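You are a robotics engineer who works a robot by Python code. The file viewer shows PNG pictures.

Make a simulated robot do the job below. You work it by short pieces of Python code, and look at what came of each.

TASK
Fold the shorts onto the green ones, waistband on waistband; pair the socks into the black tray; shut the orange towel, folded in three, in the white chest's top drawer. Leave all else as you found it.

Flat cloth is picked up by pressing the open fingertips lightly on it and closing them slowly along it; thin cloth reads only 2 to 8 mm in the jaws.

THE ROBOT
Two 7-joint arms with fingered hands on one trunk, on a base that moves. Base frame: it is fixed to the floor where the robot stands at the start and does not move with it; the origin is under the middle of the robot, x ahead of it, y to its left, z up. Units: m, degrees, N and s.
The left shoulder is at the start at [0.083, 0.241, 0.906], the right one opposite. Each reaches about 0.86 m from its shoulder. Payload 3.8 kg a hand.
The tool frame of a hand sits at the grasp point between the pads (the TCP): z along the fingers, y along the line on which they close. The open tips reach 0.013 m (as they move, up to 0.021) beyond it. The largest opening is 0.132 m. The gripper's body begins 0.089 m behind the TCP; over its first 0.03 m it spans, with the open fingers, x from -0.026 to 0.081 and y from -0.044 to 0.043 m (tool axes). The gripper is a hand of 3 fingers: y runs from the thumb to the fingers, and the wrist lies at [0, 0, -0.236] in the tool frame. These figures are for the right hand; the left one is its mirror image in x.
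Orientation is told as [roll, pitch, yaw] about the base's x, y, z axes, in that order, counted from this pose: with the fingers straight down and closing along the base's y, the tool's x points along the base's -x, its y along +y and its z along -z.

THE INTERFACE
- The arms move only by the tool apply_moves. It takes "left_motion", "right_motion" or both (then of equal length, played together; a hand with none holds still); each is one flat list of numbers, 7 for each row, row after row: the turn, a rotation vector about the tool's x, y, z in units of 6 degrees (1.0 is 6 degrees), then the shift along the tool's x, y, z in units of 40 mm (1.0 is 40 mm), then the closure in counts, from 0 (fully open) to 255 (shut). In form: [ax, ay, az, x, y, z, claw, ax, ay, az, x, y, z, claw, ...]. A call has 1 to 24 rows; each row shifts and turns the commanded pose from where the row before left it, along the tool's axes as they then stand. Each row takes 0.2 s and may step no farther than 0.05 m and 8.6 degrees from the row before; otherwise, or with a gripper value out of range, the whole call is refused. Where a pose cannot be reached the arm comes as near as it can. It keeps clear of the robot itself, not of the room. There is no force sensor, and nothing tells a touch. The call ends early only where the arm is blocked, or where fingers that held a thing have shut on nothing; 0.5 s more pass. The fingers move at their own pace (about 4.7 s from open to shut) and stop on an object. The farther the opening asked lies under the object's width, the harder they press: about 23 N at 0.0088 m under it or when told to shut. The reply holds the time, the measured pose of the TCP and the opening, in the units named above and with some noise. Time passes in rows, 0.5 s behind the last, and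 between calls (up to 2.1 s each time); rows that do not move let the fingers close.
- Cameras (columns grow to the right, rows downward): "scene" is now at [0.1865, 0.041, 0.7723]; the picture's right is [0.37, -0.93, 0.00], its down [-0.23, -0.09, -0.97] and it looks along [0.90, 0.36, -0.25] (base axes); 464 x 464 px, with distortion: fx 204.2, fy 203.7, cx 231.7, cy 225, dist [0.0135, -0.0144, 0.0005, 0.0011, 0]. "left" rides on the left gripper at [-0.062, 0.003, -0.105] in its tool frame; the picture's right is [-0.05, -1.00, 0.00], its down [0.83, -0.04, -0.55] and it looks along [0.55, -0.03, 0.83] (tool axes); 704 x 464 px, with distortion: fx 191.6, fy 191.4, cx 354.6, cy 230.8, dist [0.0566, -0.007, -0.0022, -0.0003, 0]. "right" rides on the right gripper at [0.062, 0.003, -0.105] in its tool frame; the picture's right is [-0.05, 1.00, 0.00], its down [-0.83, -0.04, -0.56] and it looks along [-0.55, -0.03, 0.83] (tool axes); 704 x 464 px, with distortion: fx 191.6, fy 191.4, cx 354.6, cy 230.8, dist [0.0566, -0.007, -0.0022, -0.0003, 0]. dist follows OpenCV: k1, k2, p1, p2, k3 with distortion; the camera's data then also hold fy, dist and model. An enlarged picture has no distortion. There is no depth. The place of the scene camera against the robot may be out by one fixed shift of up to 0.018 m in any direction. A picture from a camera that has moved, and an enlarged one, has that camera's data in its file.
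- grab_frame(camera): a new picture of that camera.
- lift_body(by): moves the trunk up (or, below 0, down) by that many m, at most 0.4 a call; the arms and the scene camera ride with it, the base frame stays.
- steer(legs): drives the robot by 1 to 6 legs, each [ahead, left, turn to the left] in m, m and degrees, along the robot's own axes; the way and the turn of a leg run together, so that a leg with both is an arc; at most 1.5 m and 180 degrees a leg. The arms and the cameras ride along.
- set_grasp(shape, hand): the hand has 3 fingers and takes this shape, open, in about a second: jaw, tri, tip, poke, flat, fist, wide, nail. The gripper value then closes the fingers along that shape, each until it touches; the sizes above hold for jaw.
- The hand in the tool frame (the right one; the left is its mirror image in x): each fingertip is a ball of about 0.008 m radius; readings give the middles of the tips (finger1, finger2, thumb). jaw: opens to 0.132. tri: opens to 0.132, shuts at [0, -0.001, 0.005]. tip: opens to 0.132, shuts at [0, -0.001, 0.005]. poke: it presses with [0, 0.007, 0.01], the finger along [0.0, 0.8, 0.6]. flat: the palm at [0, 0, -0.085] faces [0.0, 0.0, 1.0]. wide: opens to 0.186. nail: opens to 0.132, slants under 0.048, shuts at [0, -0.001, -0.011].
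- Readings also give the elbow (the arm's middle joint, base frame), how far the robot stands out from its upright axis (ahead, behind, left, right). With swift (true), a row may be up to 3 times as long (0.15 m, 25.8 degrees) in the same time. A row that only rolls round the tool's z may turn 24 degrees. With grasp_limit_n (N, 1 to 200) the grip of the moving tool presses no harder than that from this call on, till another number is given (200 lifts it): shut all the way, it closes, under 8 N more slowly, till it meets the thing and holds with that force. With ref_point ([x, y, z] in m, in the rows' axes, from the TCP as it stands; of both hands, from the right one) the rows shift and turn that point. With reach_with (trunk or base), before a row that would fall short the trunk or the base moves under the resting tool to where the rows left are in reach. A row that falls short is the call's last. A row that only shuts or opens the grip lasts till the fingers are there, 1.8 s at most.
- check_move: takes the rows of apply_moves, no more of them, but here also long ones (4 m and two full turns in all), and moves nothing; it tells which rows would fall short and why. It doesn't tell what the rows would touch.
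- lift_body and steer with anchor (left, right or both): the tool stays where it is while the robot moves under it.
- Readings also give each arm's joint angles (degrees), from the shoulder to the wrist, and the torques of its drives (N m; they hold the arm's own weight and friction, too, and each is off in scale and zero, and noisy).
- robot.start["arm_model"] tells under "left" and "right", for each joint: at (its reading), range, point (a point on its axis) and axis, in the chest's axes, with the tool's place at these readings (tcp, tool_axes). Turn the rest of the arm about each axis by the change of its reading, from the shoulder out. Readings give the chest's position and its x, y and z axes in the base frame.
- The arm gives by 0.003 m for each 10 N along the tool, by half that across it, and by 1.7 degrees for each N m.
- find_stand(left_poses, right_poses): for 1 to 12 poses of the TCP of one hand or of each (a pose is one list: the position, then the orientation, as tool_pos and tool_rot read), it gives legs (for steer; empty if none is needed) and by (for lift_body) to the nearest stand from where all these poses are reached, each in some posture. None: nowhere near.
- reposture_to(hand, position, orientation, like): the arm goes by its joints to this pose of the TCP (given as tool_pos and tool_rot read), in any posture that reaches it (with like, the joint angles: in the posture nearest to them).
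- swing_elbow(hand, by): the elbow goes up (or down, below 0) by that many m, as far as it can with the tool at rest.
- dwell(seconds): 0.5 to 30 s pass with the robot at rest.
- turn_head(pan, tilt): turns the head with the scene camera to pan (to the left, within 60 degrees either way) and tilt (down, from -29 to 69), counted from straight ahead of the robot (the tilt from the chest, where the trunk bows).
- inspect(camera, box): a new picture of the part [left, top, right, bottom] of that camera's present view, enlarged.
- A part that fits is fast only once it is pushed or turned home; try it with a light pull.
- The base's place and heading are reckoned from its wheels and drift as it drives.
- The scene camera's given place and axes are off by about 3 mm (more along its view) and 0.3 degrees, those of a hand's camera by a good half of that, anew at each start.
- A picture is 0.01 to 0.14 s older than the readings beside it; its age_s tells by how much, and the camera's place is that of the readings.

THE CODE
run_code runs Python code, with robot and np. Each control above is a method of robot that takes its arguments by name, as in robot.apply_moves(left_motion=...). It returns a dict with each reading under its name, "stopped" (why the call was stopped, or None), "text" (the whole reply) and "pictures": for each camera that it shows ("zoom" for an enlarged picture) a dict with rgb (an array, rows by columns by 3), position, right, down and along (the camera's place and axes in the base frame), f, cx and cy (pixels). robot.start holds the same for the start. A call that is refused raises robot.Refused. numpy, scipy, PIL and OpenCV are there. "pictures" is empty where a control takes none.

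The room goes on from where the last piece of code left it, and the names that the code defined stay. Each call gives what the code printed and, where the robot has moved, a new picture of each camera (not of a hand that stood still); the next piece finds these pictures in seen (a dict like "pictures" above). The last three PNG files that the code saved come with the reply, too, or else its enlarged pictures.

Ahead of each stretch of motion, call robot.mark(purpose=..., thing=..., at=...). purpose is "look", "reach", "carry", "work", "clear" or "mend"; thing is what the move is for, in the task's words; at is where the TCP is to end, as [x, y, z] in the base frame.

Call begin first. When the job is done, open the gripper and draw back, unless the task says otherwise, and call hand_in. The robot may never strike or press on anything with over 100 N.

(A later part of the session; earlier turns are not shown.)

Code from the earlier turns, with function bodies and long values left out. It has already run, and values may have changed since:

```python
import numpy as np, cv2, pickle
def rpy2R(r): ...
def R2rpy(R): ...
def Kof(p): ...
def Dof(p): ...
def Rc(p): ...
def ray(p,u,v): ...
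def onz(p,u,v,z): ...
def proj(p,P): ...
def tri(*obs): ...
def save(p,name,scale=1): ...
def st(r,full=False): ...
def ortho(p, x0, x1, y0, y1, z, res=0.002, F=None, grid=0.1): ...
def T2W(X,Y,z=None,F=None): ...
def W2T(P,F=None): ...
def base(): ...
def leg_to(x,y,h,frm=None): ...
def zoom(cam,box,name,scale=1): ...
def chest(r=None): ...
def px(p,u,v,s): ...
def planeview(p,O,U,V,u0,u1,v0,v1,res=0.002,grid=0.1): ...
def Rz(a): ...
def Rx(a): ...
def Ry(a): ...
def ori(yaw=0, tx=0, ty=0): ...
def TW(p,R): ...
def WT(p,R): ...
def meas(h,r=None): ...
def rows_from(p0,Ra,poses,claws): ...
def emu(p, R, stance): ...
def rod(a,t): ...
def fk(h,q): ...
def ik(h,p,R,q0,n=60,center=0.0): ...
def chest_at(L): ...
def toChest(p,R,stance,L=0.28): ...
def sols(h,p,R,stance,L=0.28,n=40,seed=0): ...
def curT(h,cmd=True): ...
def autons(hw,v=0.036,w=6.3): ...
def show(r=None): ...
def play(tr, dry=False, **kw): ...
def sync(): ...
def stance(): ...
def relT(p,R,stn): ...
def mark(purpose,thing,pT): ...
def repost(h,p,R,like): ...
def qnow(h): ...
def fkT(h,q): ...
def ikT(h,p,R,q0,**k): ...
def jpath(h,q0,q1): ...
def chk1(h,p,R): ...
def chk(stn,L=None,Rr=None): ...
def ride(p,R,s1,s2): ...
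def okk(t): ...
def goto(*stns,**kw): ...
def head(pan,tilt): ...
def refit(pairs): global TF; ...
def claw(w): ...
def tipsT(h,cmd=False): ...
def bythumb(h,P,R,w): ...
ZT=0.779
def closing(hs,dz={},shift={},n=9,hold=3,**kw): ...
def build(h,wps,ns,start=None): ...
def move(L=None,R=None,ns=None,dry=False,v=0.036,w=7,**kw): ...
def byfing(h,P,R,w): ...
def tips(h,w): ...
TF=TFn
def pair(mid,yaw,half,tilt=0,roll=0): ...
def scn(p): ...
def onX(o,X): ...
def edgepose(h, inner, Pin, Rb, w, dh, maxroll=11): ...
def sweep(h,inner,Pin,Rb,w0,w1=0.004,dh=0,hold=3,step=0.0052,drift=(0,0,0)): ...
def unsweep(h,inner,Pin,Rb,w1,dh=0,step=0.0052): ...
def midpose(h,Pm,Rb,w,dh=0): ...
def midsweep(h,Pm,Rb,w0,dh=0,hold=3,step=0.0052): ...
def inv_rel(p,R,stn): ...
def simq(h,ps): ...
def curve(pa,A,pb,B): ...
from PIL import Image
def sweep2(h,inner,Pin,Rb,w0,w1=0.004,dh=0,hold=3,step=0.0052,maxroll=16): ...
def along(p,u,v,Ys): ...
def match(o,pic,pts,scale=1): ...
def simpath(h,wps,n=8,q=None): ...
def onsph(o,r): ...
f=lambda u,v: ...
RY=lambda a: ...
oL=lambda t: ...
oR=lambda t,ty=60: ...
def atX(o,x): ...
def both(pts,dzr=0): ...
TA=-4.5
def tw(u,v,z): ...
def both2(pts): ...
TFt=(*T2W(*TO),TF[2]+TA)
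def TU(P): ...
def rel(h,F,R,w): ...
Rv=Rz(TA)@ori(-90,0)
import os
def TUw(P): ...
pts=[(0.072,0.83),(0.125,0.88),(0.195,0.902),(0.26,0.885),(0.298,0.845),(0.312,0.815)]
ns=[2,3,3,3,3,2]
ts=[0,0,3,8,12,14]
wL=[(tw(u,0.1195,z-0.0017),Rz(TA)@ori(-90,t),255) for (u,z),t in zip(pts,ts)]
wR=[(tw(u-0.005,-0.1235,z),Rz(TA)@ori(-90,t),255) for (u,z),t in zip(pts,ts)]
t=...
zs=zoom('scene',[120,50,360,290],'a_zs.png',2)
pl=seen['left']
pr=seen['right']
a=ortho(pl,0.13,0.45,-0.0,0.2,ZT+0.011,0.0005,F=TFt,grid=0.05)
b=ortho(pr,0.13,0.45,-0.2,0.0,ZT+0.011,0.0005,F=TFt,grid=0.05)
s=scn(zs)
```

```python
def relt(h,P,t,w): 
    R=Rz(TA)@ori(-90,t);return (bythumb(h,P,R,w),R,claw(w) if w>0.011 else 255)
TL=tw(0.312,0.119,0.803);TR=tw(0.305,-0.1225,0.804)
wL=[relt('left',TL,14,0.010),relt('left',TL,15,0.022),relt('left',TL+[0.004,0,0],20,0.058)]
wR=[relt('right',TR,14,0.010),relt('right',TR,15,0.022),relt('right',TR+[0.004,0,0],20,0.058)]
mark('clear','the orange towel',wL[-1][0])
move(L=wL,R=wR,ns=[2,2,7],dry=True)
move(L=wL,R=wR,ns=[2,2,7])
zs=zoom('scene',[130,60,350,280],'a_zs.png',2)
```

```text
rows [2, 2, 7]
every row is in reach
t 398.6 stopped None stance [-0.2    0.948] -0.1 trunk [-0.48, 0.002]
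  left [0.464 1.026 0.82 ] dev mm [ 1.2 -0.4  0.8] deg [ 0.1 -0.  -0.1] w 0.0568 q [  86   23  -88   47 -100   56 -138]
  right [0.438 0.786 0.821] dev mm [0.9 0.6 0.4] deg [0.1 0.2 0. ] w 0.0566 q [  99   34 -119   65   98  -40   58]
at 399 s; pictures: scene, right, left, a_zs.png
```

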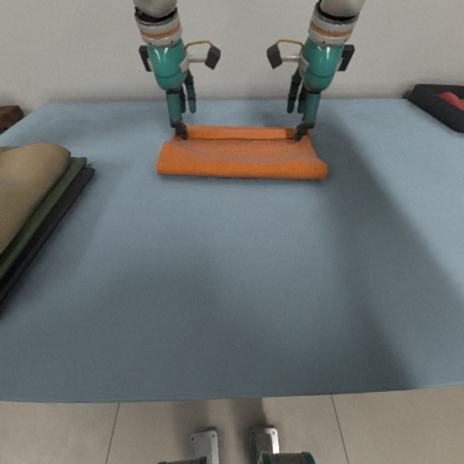

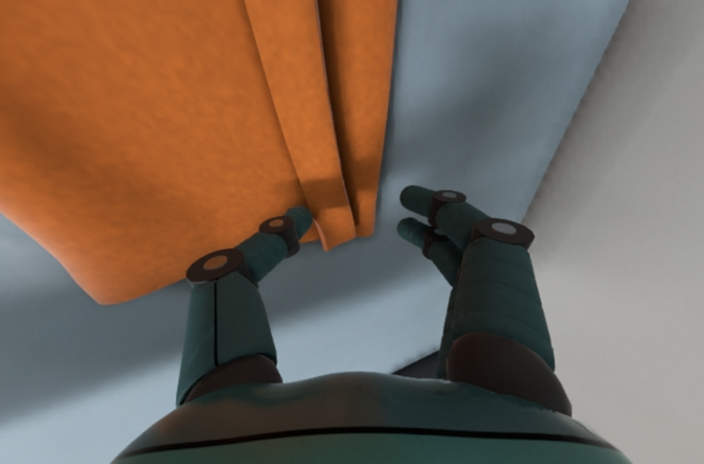

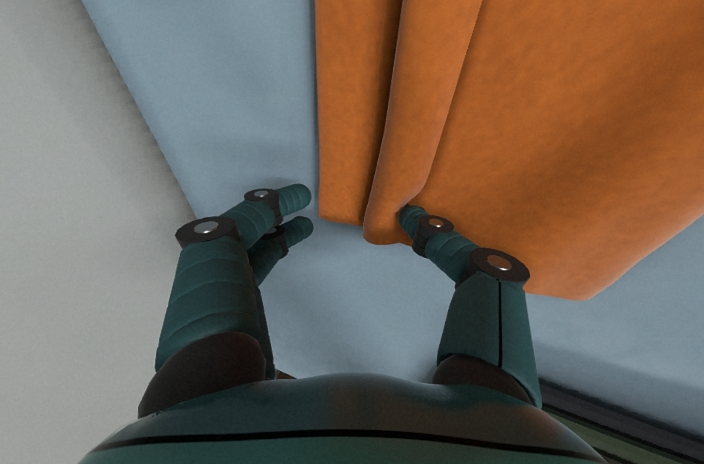

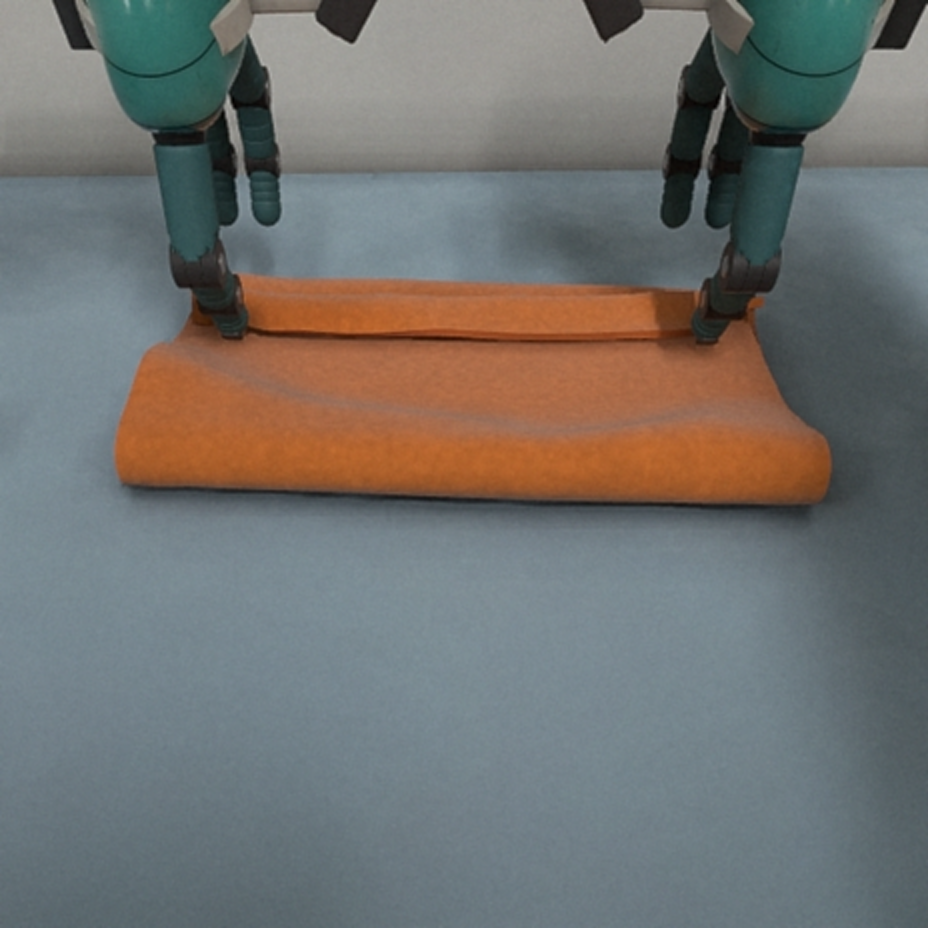

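```python
zl=zoom('left',[300,120,480,280],'a_zl.png');zr=zoom('right',[240,120,420,280],'a_zr.png')
z1=zoom('scene',[160,105,230,175],'a_z1.png',1);z2=zoom('scene',[260,105,330,175],'a_z2.png',1)
Image.fromarray(np.hstack([z1['rgb'],z2['rgb']])).save('a_z1.png');os.remove('a_z2.png')
print([TU(x).round(3) for x in tipsT('left')],[TU(x).round(3) for x in tipsT('right')])
```

```text
[array([0.387, 0.107, 0.828]), array([0.388, 0.131, 0.828]), array([0.317, 0.119, 0.804])] [array([ 0.38 , -0.109,  0.829]), array([ 0.379, -0.133,  0.829]), array([ 0.309, -0.122,  0.804])]
at 399 s; pictures: a_zl.png, a_zr.png, a_z1.png
```

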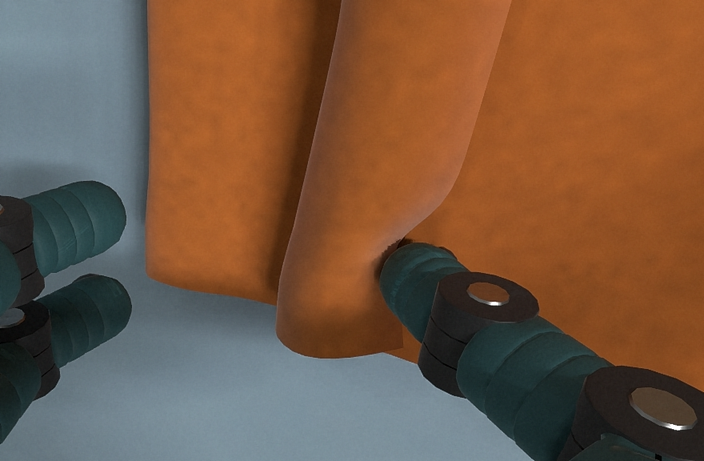

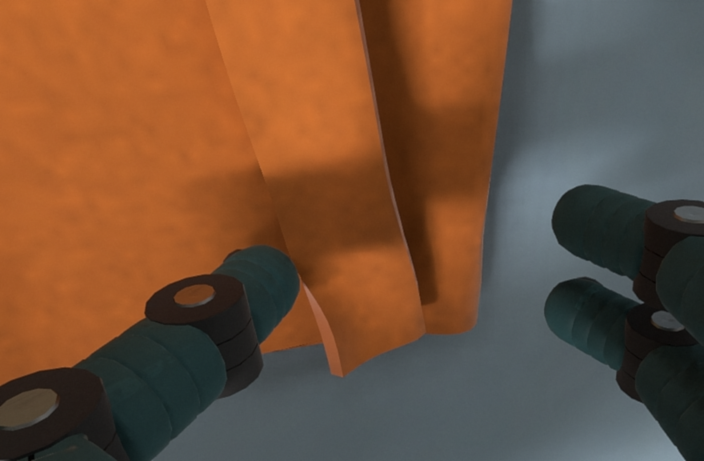

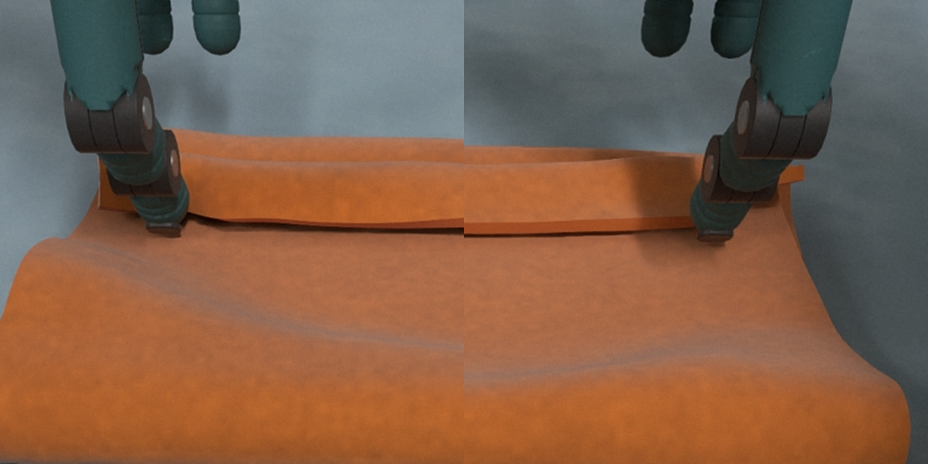

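```python
def relt2(h,P,t,w): 
    R=Rz(TA)@ori(-90,t,(-6 if h=='left' else 2));return (bythumb(h,P,R,w),R,claw(w))
wL=[relt2('left',tw(0.327,0.119,0.8015),22,0.058),relt2('left',tw(0.345,0.119,0.804),24,0.058),relt2('left',tw(0.363,0.119,0.809),27,0.058)]
wR=[relt2('right',tw(0.320,-0.122,0.802),22,0.058),relt2('right',tw(0.338,-0.122,0.8045),24,0.058),relt2('right',tw(0.356,-0.122,0.8095),27,0.058)]
mark('work','the orange towel',wL[-1][0])
t=chk(stance(),[w[:2] for w in wL],[w[:2] for w in wR]);print(t);assert t.startswith('every')
move(L=wL,R=wR,ns=[2,2,2])
zl=zoom('left',[290,120,470,280],'a_zl.png');zr=zoom('right',[240,120,420,280],'a_zr.png')
zs=zoom('scene',[140,70,340,270],'a_zs.png',2)
```

```text
every row is in reach
t 400.1 stopped None stance [-0.2    0.948] -0.1 trunk [-0.48, 0.002]
  left [0.507 1.022 0.831] dev mm [ 0.  -1.1  1. ] deg [ 0.2  0.2 -0.3] w 0.0571 q [  85   21  -84   37  -97   47 -147]
  right [0.482 0.782 0.831] dev mm [0.8 0.5 0.4] deg [ 0.1  0.  -0.2] w 0.057 q [  97   32 -118   58   94  -36   58]
at 400 s; pictures: scene, right, left, a_zl.png, a_zr.png, a_zs.png
```

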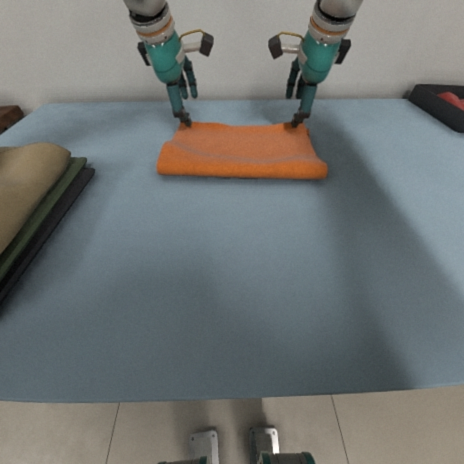

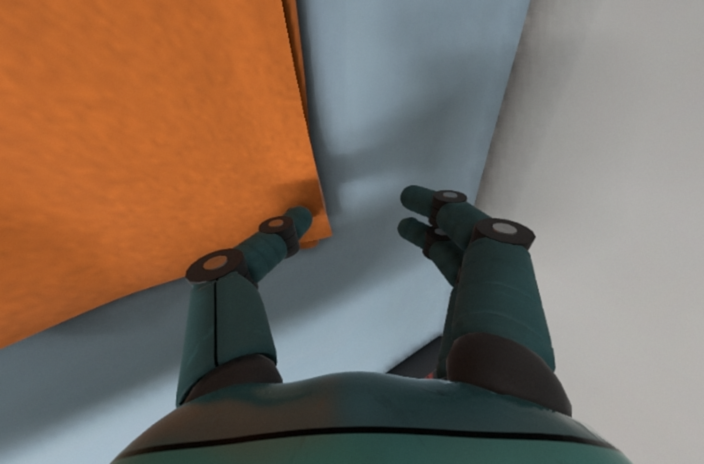

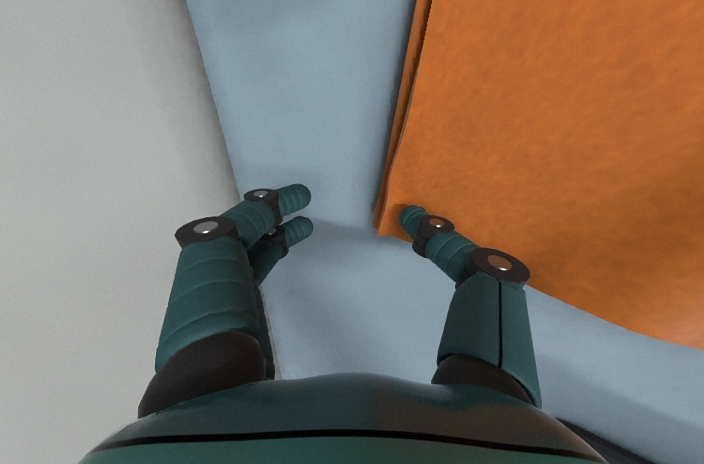

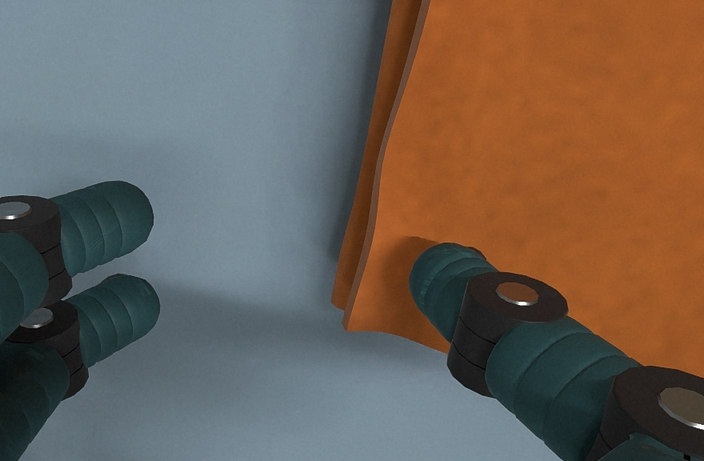

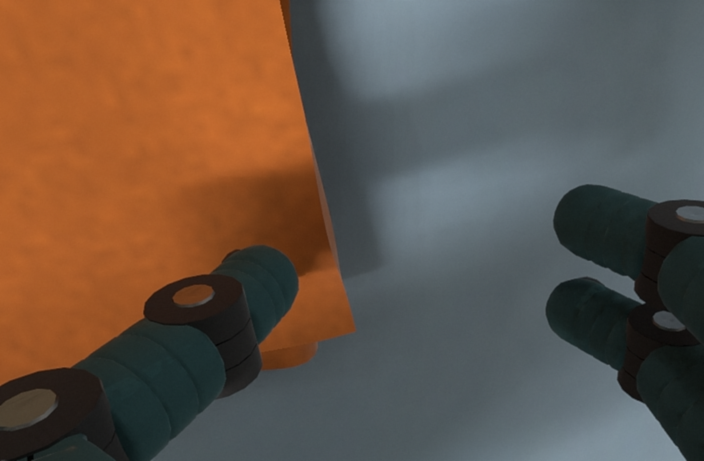

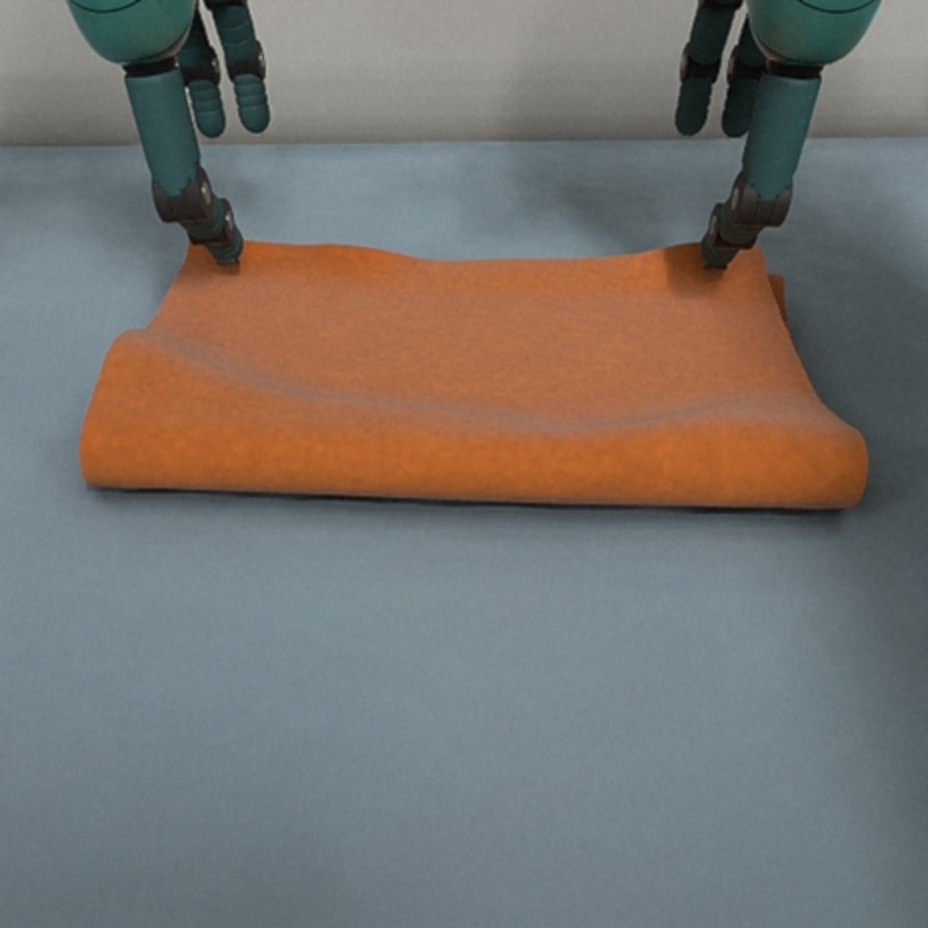

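```python
W4=0.066
gL=dict(h='left',inner='fingers',Pin=tw(0.264,0.102,0.7932),Rb=Rv);gR=dict(h='right',inner='fingers',Pin=tw(0.257,-0.106,0.7932),Rb=Rv)
pL,RL=edgepose(**gL,w=W4,dh=0.0095);pR,RR=edgepose(**gR,w=W4,dh=0.0095)
pl0,Rl0=curT('left');pr0,Rr0=curT('right')
wL=[(pl0+[-0.015,0,0.035],Rl0,claw(W4)),(pL+[0.03,0,0.07],Rz(TA)@ori(-90,10),claw(W4)),(pL+[0,0,0.05],RL,claw(W4))]
wR=[(pr0+[-0.015,0,0.035],Rr0,claw(W4)),(pR+[0.03,0,0.07],Rz(TA)@ori(-90,10),claw(W4)),(pR+[0,0,0.05],RR,claw(W4))]
t=chk(stance(),[w[:2] for w in wL]+[(pL,RL)],[w[:2] for w in wR]+[(pR,RR)]);print(t);assert t.startswith('every')
mark('reach','the orange towel',pL)
move(L=wL,R=wR,ns=[2,5,2])
pl=robot.grab_frame(camera='left')['pictures']['left'];pr=robot.grab_frame(camera='right')['pictures']['right']
a=ortho(pl,0.13,0.45,-0.0,0.2,ZT+0.013,0.0005,F=TFt,grid=0.05);b=ortho(pr,0.13,0.45,-0.2,0.0,ZT+0.013,0.0005,F=TFt,grid=0.05)
Image.fromarray(np.hstack([a,b])).save('a_o.png')
zs=zoom('scene',[140,70,340,270],'a_zs.png',2)
print([TU(x).round(3) for x in tipsT('left')],[TU(x).round(3) for x in tipsT('right')])
```

```text
every row is in reach
t 402.4 stopped None stance [-0.2    0.948] -0.1 trunk [-0.48, 0.002]
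  left [0.336 1.018 0.844] dev mm [ 1.  -0.5  1.2] deg [ 0.2  0.1 -0.1] w 0.0644 q [  89   36  -89   79  -96   68 -120]
  right [0.312 0.812 0.843] dev mm [ 0.8  0.6 -0.1] deg [-0.2  0.   0. ] w 0.0649 q [ 107   41 -121   90  101  -46   69]
[array([0.265, 0.09 , 0.845]), array([0.264, 0.114, 0.844]), array([0.184, 0.102, 0.836])] [array([ 0.258, -0.094,  0.844]), array([ 0.258, -0.118,  0.843]), array([ 0.175, -0.105,  0.834])]
at 402 s; pictures: scene, right, left, a_o.png, a_zs.png
```

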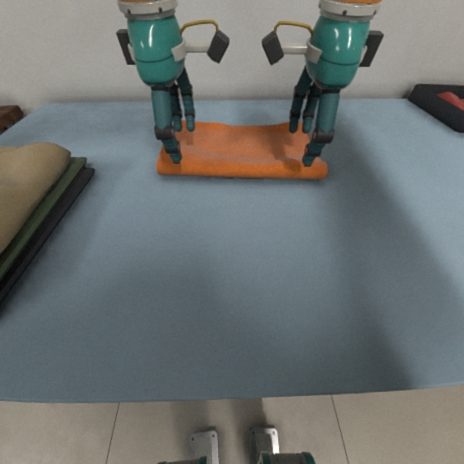

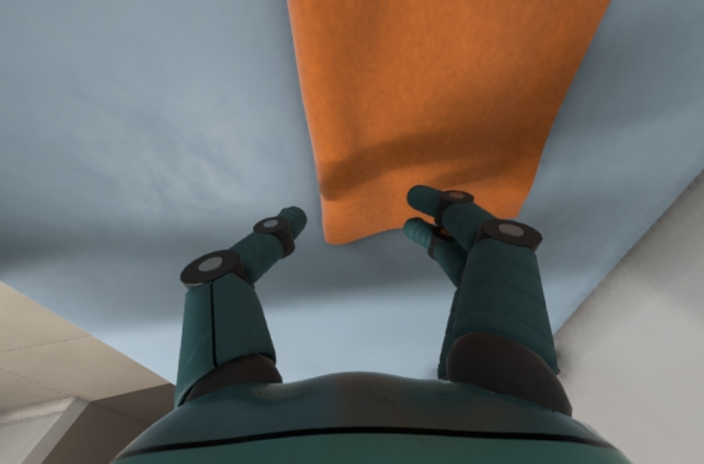

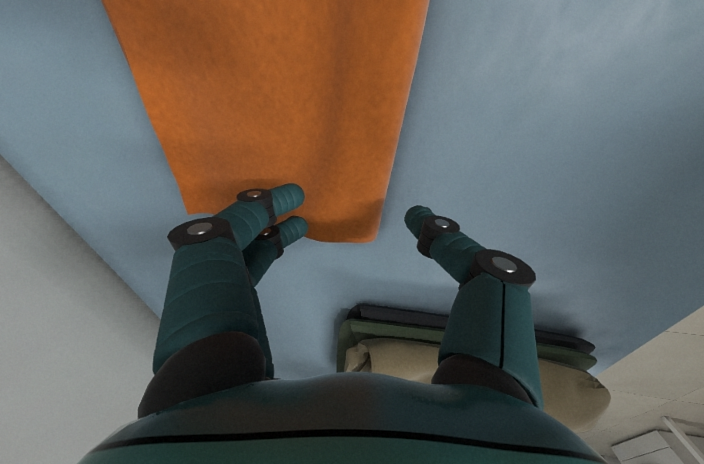

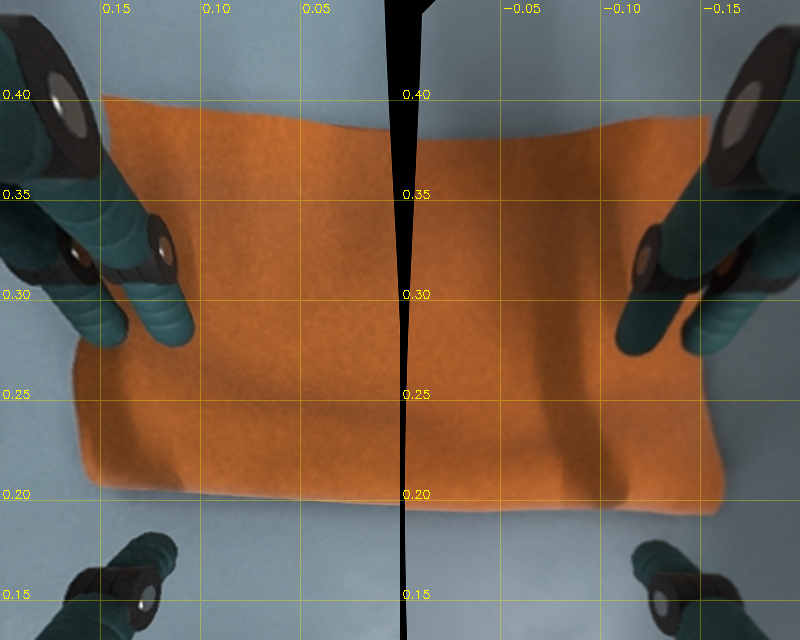

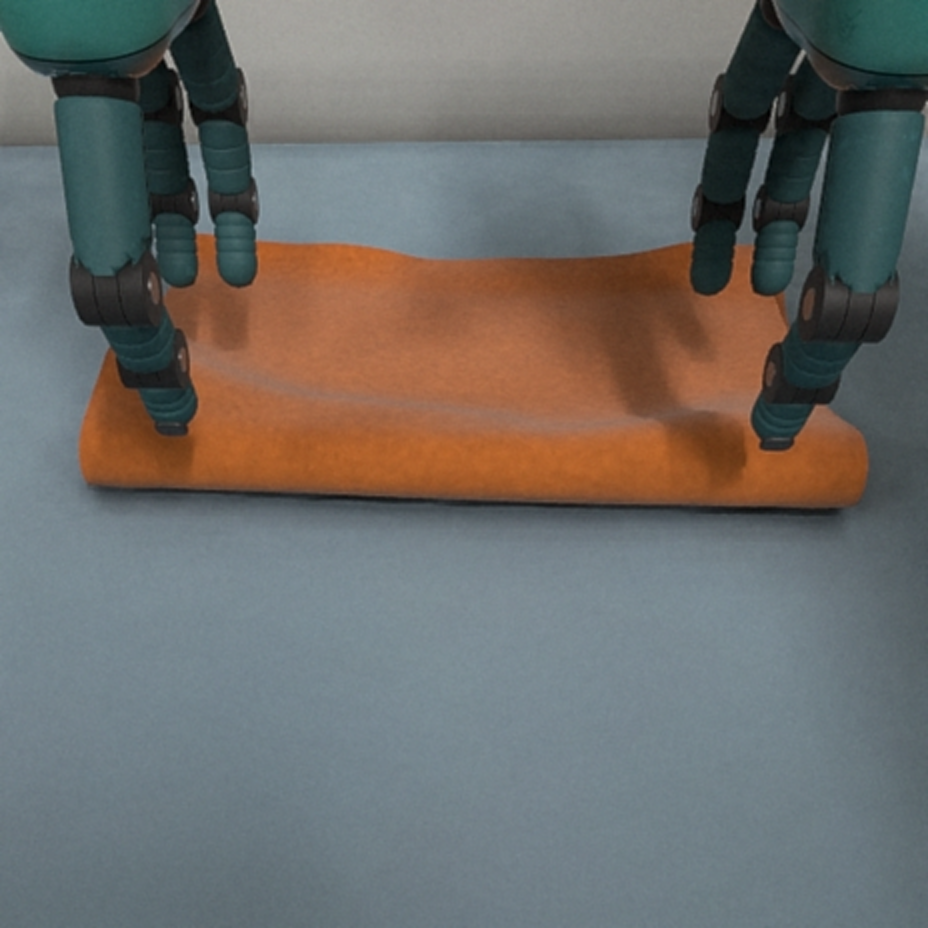

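```python
gL['Pin']=tw(0.269,0.102,0.7935);gR['Pin']=tw(0.259,-0.106,0.7938)
pL,RL=edgepose(**gL,w=W4,dh=0.0095);pR,RR=edgepose(**gR,w=W4,dh=0.0095)
move(L=[(pL+[0,0,0.01],RL,claw(W4)),(pL,RL,claw(W4))],R=[(pR+[0,0,0.01],RR,claw(W4)),(pR,RR,claw(W4))],ns=[2,2])
print(tipsT('left')[:,2],tipsT('right')[:,2])
trl,ws=sweep2(**gL,w0=W4,w1=0.034,dh=0.009,hold=0,maxroll=11);trr,_=sweep2(**gR,w0=W4,w1=0.034,dh=0.009,hold=0,maxroll=11)
play({'left':trl,'right':trr})
print([TU(x).round(3) for x in tipsT('left')],[TU(x).round(3) for x in tipsT('right')])
zs=zoom('scene',[140,70,340,270],'a_zs.png',2)
```

```text
t 403.7 stopped None stance [-0.2    0.948] -0.1 trunk [-0.48, 0.002]
  left [0.341 1.018 0.797] dev mm [ 0.5 -0.5  3.5] deg [ 0.2  0.2 -0.2] w 0.0646 q [  85   32  -91   73  -98   64 -123]
  right [0.315 0.812 0.796] dev mm [0.8 0.6 2.1] deg [-0.1  0.1  0. ] w 0.0648 q [ 102   37 -122   85   99  -42   69]
[0.797 0.798 0.789] [0.796 0.796 0.787]
t 405.6 stopped None stance [-0.199  0.948] -0.1 trunk [-0.48, 0.002]
  left [0.358 1.016 0.796] dev mm [ 0.6 -0.4  2.8] deg [ 0.2  0.1 -0.3] w 0.0315 q [  85   32  -91   72 -101   62 -122]
  right [0.332 0.811 0.795] dev mm [1.4 0.4 1.2] deg [ 0.1 -0.  -0.1] w 0.0298 q [ 103   36 -123   84   95  -40   73]
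[array([0.269, 0.09 , 0.796]), array([0.268, 0.114, 0.797]), array([0.226, 0.102, 0.789])] [array([ 0.257, -0.094,  0.795]), array([ 0.258, -0.117,  0.795]), array([ 0.217, -0.106,  0.79 ])]
at 406 s; pictures: scene, right, left, a_zs.png
```

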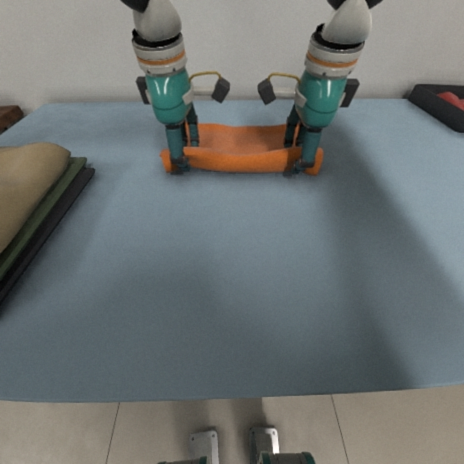

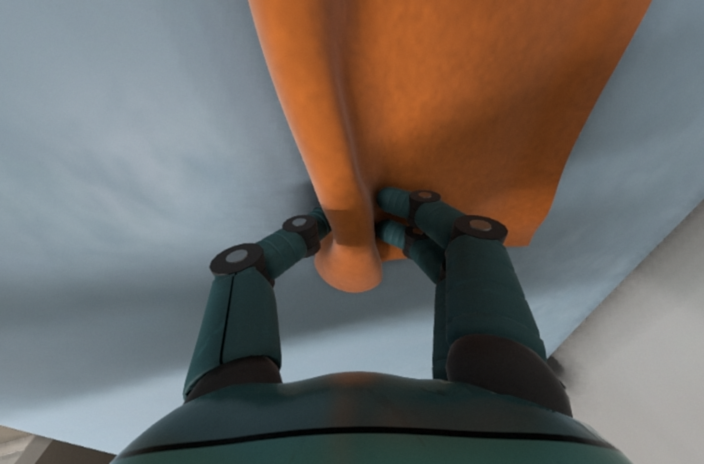

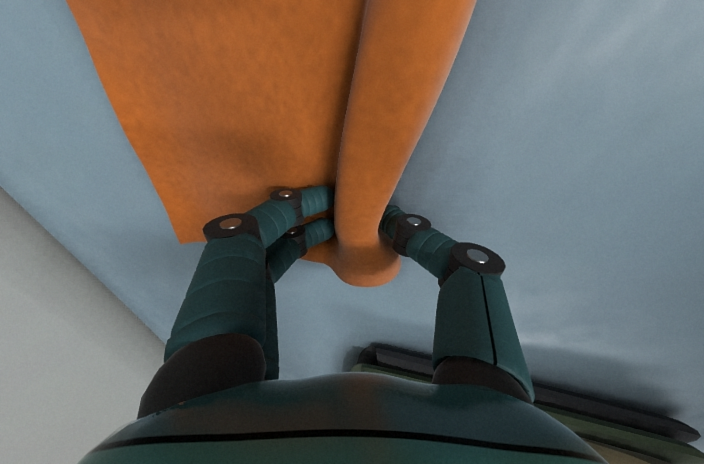

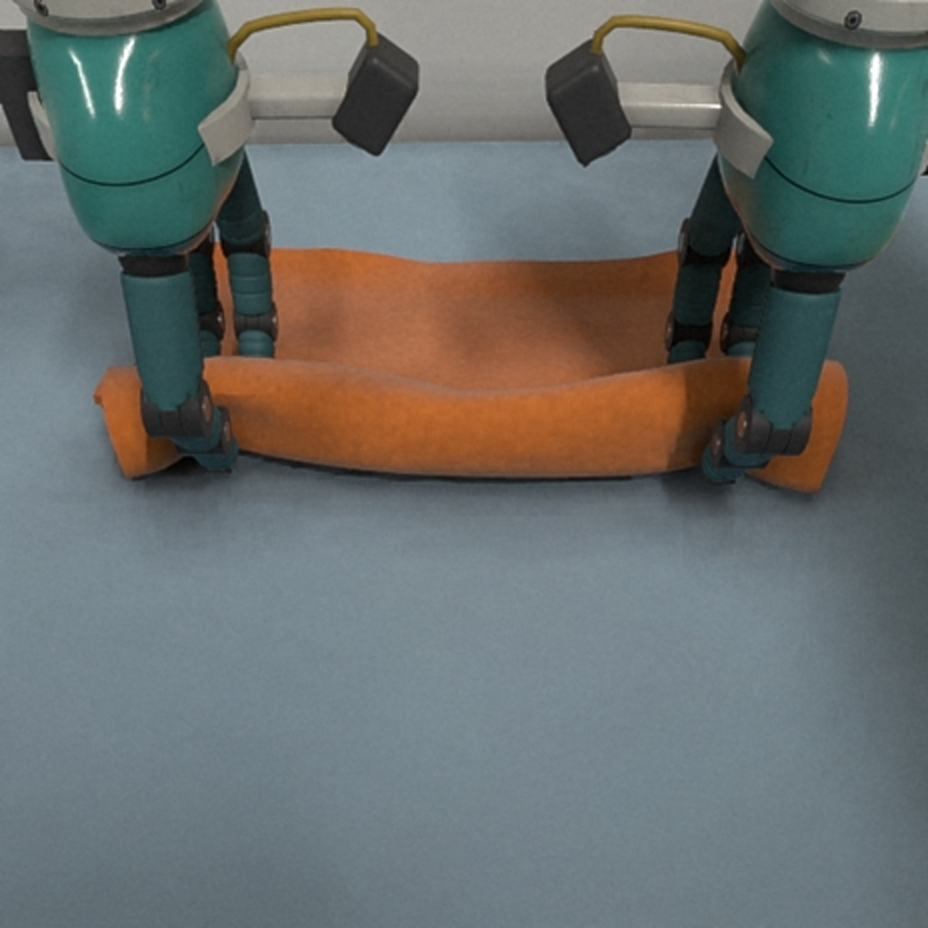

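```python
trl,ws=sweep2(**gL,w0=0.034,w1=0.010,dh=0.006,hold=3,maxroll=11);trr,_=sweep2(**gR,w0=0.034,w1=0.010,dh=0.006,hold=3,maxroll=11)
play({'left':trl,'right':trr})
print([TU(x).round(3) for x in tipsT('left')],[TU(x).round(3) for x in tipsT('right')])
pl0,Rl0=curT('left');pr0,Rr0=curT('right')
d=Rz(TA)@[1,0,0]
mark('carry','the orange towel',pl0+[0.02,0,0.06])
move(L=[(pl0+0.012*d+[0,0,0.055],Rl0,255)],R=[(pr0+0.012*d+[0,0,0.055],Rr0,255)],ns=[4])
zs=zoom('scene',[130,60,350,280],'a_zs.png',2)
```

```text
t 407.6 stopped None stance [-0.2    0.948] -0.1 trunk [-0.48, 0.002]
  left [0.371 1.015 0.798] dev mm [-0.2 -0.8  2.9] deg [ 0.2  0.3 -0.3] w 0.0177 q [  85   30  -90   67  -99   62 -125]
  right [0.345 0.81  0.796] dev mm [-0.1  0.8  1.3] deg [ 0.1  0.2 -0.1] w 0.0185 q [ 101   36 -122   81   97  -42   68]
[array([0.274, 0.089, 0.797]), array([0.272, 0.113, 0.797]), array([0.25 , 0.101, 0.794])] [array([ 0.264, -0.093,  0.796]), array([ 0.264, -0.118,  0.795]), array([ 0.238, -0.105,  0.793])]
t 409.1 stopped None stance [-0.2    0.948] -0.1 trunk [-0.48, 0.002]
  left [0.384 1.015 0.851] dev mm [ 0.3 -0.2  1.1] deg [ 0.2  0.4 -0.3] w 0.0158 q [  90   32  -89   68  -95   66 -127]
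  right [0.357 0.809 0.851] dev mm [0.2 0.8 0.6] deg [ 0.1  0.2 -0.1] w 0.0184 q [ 106   39 -120   82  102  -46   64]
at 409 s; pictures: scene, right, left, a_zs.png
```

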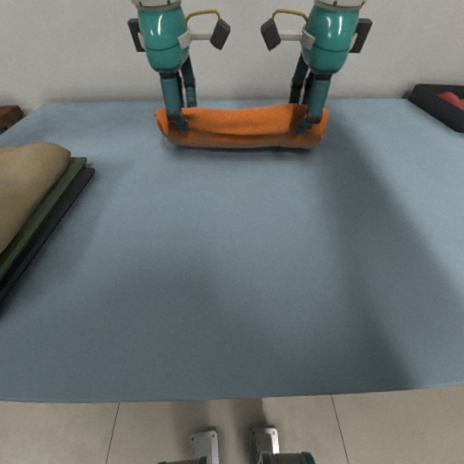

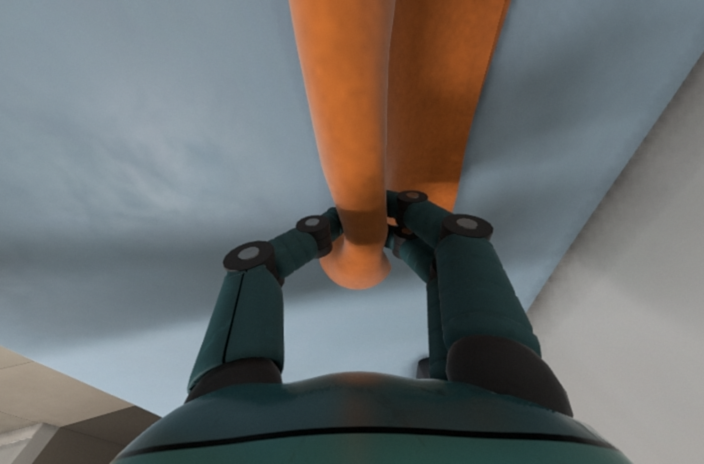

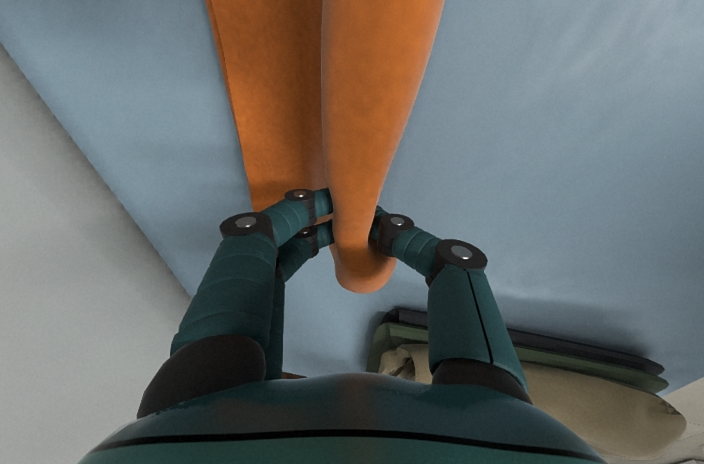

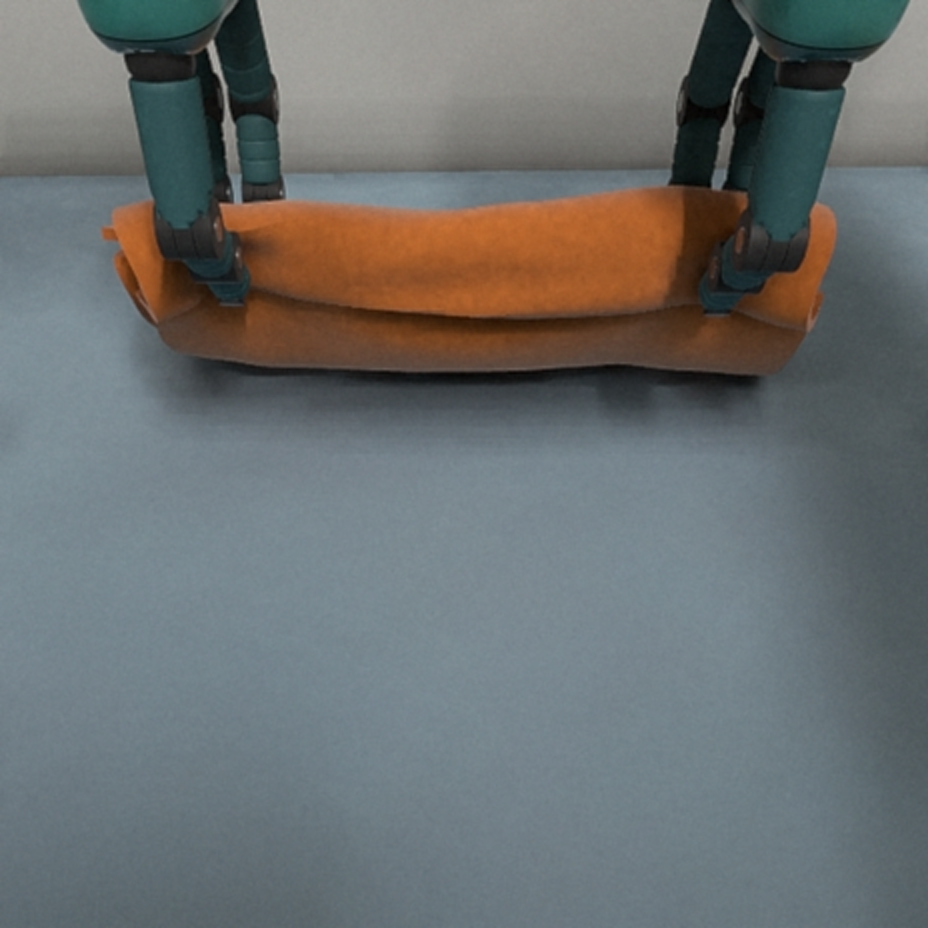

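```python
sp=np.linalg.norm(curT('left')[0]-curT('right')[0]);print(sp)
Rc_=ori(-90,12)
wL=[(tw(0.285,0.101,0.92),Rz(-3)@ori(-90,11),255),([0.32,0.948+sp/2,0.985],Rc_,255)]
wR=[(tw(0.277,-0.106,0.92),Rz(-3)@ori(-90,11),255),([0.32,0.948-sp/2,0.985],Rc_,255)]
mark('carry','the orange towel',[0.13,-0.21,0.985])
move(L=wL,R=wR,ns=[4,5],dry=True)
move(L=wL,R=wR,ns=[4,5])
head(-3,35)
zs=zoom('scene',[120,50,350,280],'a_zs.png',2)
```

```text
0.20824046196644894
rows [4, 5]
every row is in reach
t 411.6 stopped None stance [-0.2    0.948] -0.1 trunk [-0.48, 0.002]
  left [0.321 1.051 0.985] dev mm [ 1.4 -0.8  0.3] deg [ 0.   0.2 -0.1] w 0.015 q [ 100   50  -85   96  -91   76 -112]
  right [0.321 0.844 0.984] dev mm [ 0.5  0.5 -0.7] deg [ 0.   0.1 -0.2] w 0.016 q [ 121   46 -115   95  107  -55   65]
at 413 s; pictures: scene, right, left, a_zs.png
```

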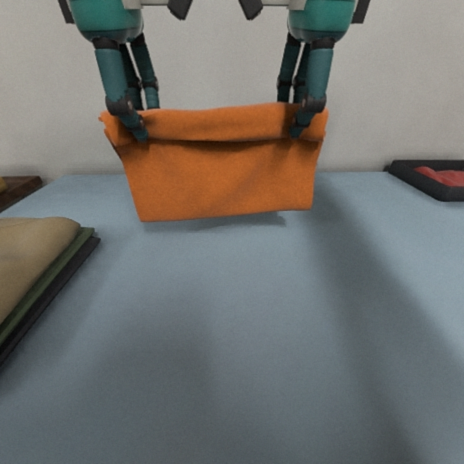

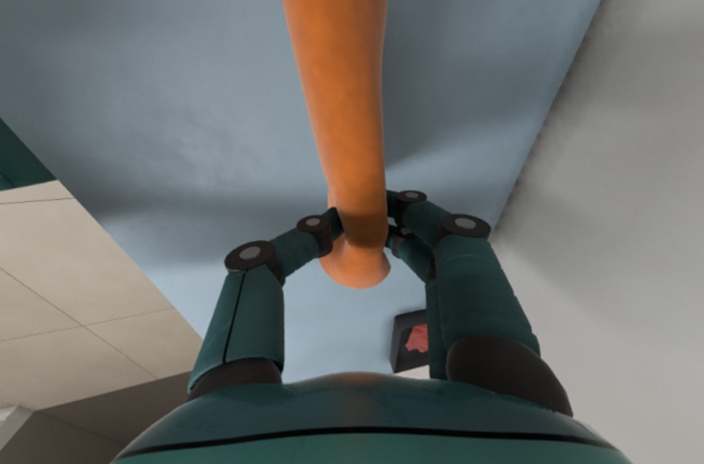

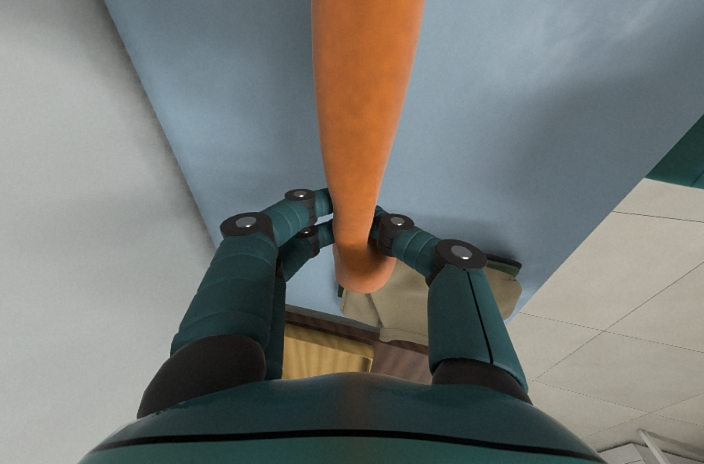

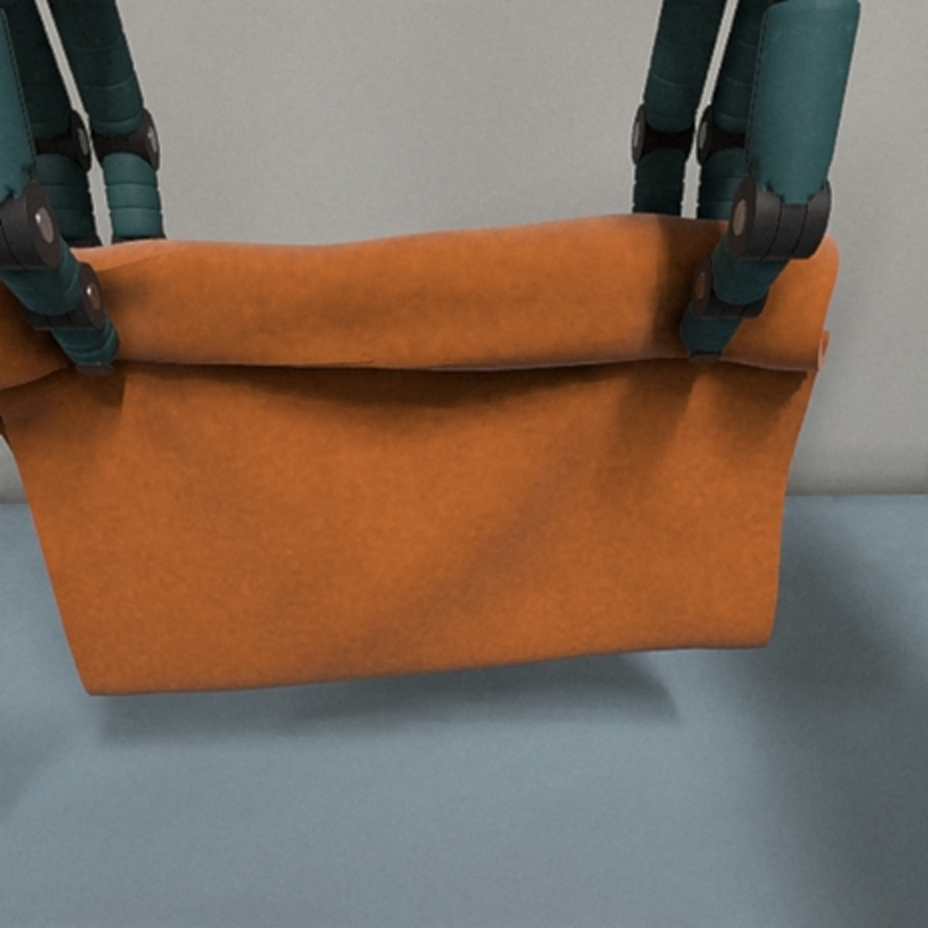

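```python
s=scn(zs);print([atX(px(s,u,v,2),0.325).round(3) for u,v in [(90,693),(430,668),(768,645)]])
goto((-0.41,0.45,0),(-0.40,-0.32,0));sync()
head(0,52)
ps=robot.grab_frame(camera='scene')['pictures']['scene'];save(ps,'a_scene.png',2)
```

```text
[array([0.325, 1.098, 0.837]), array([0.325, 0.944, 0.845]), array([0.325, 0.789, 0.852])]
t 424.8 stopped None stance [-0.404 -0.324] -0.1 trunk [-0.48, 0.001]
  left [ 0.11  -0.22   0.986] dev mm [-5.4  0.2  0.7] deg [ 0.   0.1 -0.3] w 0.015 q [ 100   50  -85   96  -91   76 -112]
  right [ 0.109 -0.427  0.985] dev mm [-6.7  1.2  0. ] deg [ 0.  -0.  -0.4] w 0.016 q [ 121   46 -115   95  107  -55   65]
at 427 s; pictures: scene, right, left, a_scene.png
```

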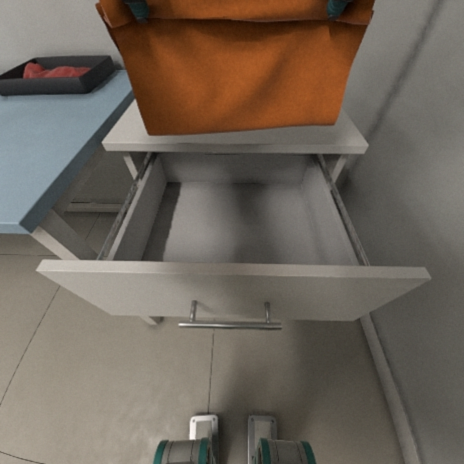

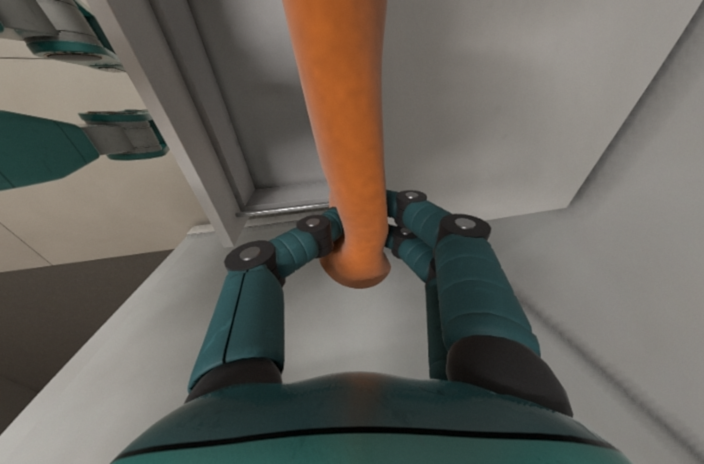

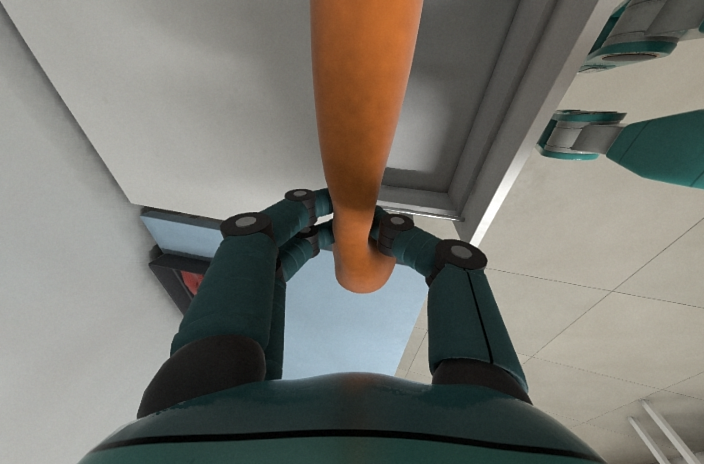

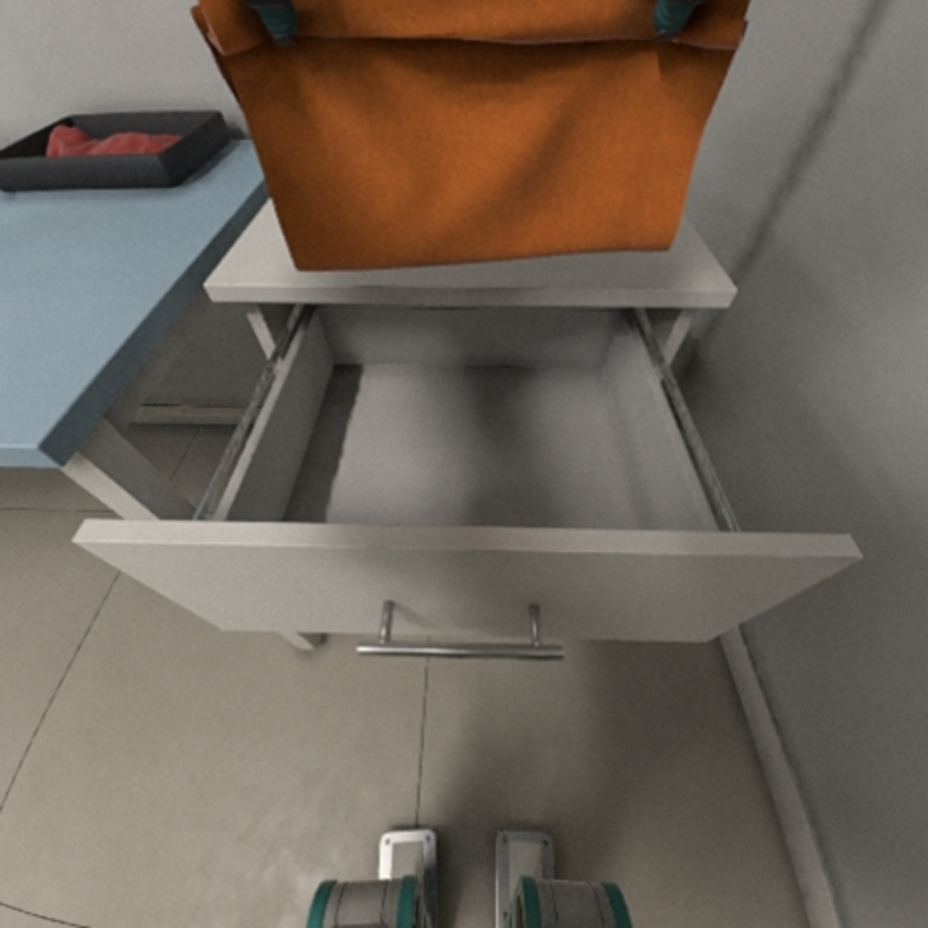

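```python
s=scn(ps);pl=seen['left'];pr=seen['right']
f=lambda u,v,z:W2T(onz(*px(s,u,v,2),z)).round(3)
print('panel top',f(73,541,0.755),f(86,519,0.755),f(851,535,0.755),f(862,556,0.755))
print('chest top',f(204,285,0.785),f(737,290,0.785))
print('floor back',f(334,364,0.55),f(600,367,0.55),'left side',f(284,518,0.55))
print('table corner',f(38,447,0.779),'handle',f(358,650,0.641),f(564,654,0.641))
zl=zoom('left',[370,110,530,270],'a_zl.png',2);zr=zoom('right',[170,110,330,270],'a_zr.png',2)
a=ortho(pl,-0.15,0.3,-0.32,0.0,0.755,0.0008,F=TF,grid=0.05);b=ortho(pr,-0.15,0.3,-0.64,-0.32,0.755,0.0008,F=TF,grid=0.05)
Image.fromarray(np.hstack([a,b])).save('a_o.png')
```

```text
panel top [-0.093 -0.043  0.755] [-0.076 -0.042  0.755] [-0.091 -0.584  0.755] [-0.107 -0.582  0.755]
chest top [ 0.185 -0.042  0.785] [ 0.171 -0.597  0.785]
floor back [ 0.338 -0.091  0.55 ] [ 0.327 -0.55   0.55 ] left side [ 0.037 -0.084  0.55 ]
table corner [-0.028  0.004  0.779] handle [-0.139 -0.224  0.641] [-0.143 -0.397  0.641]
at 427 s; pictures: a_zl.png, a_zr.png, a_o.png
```

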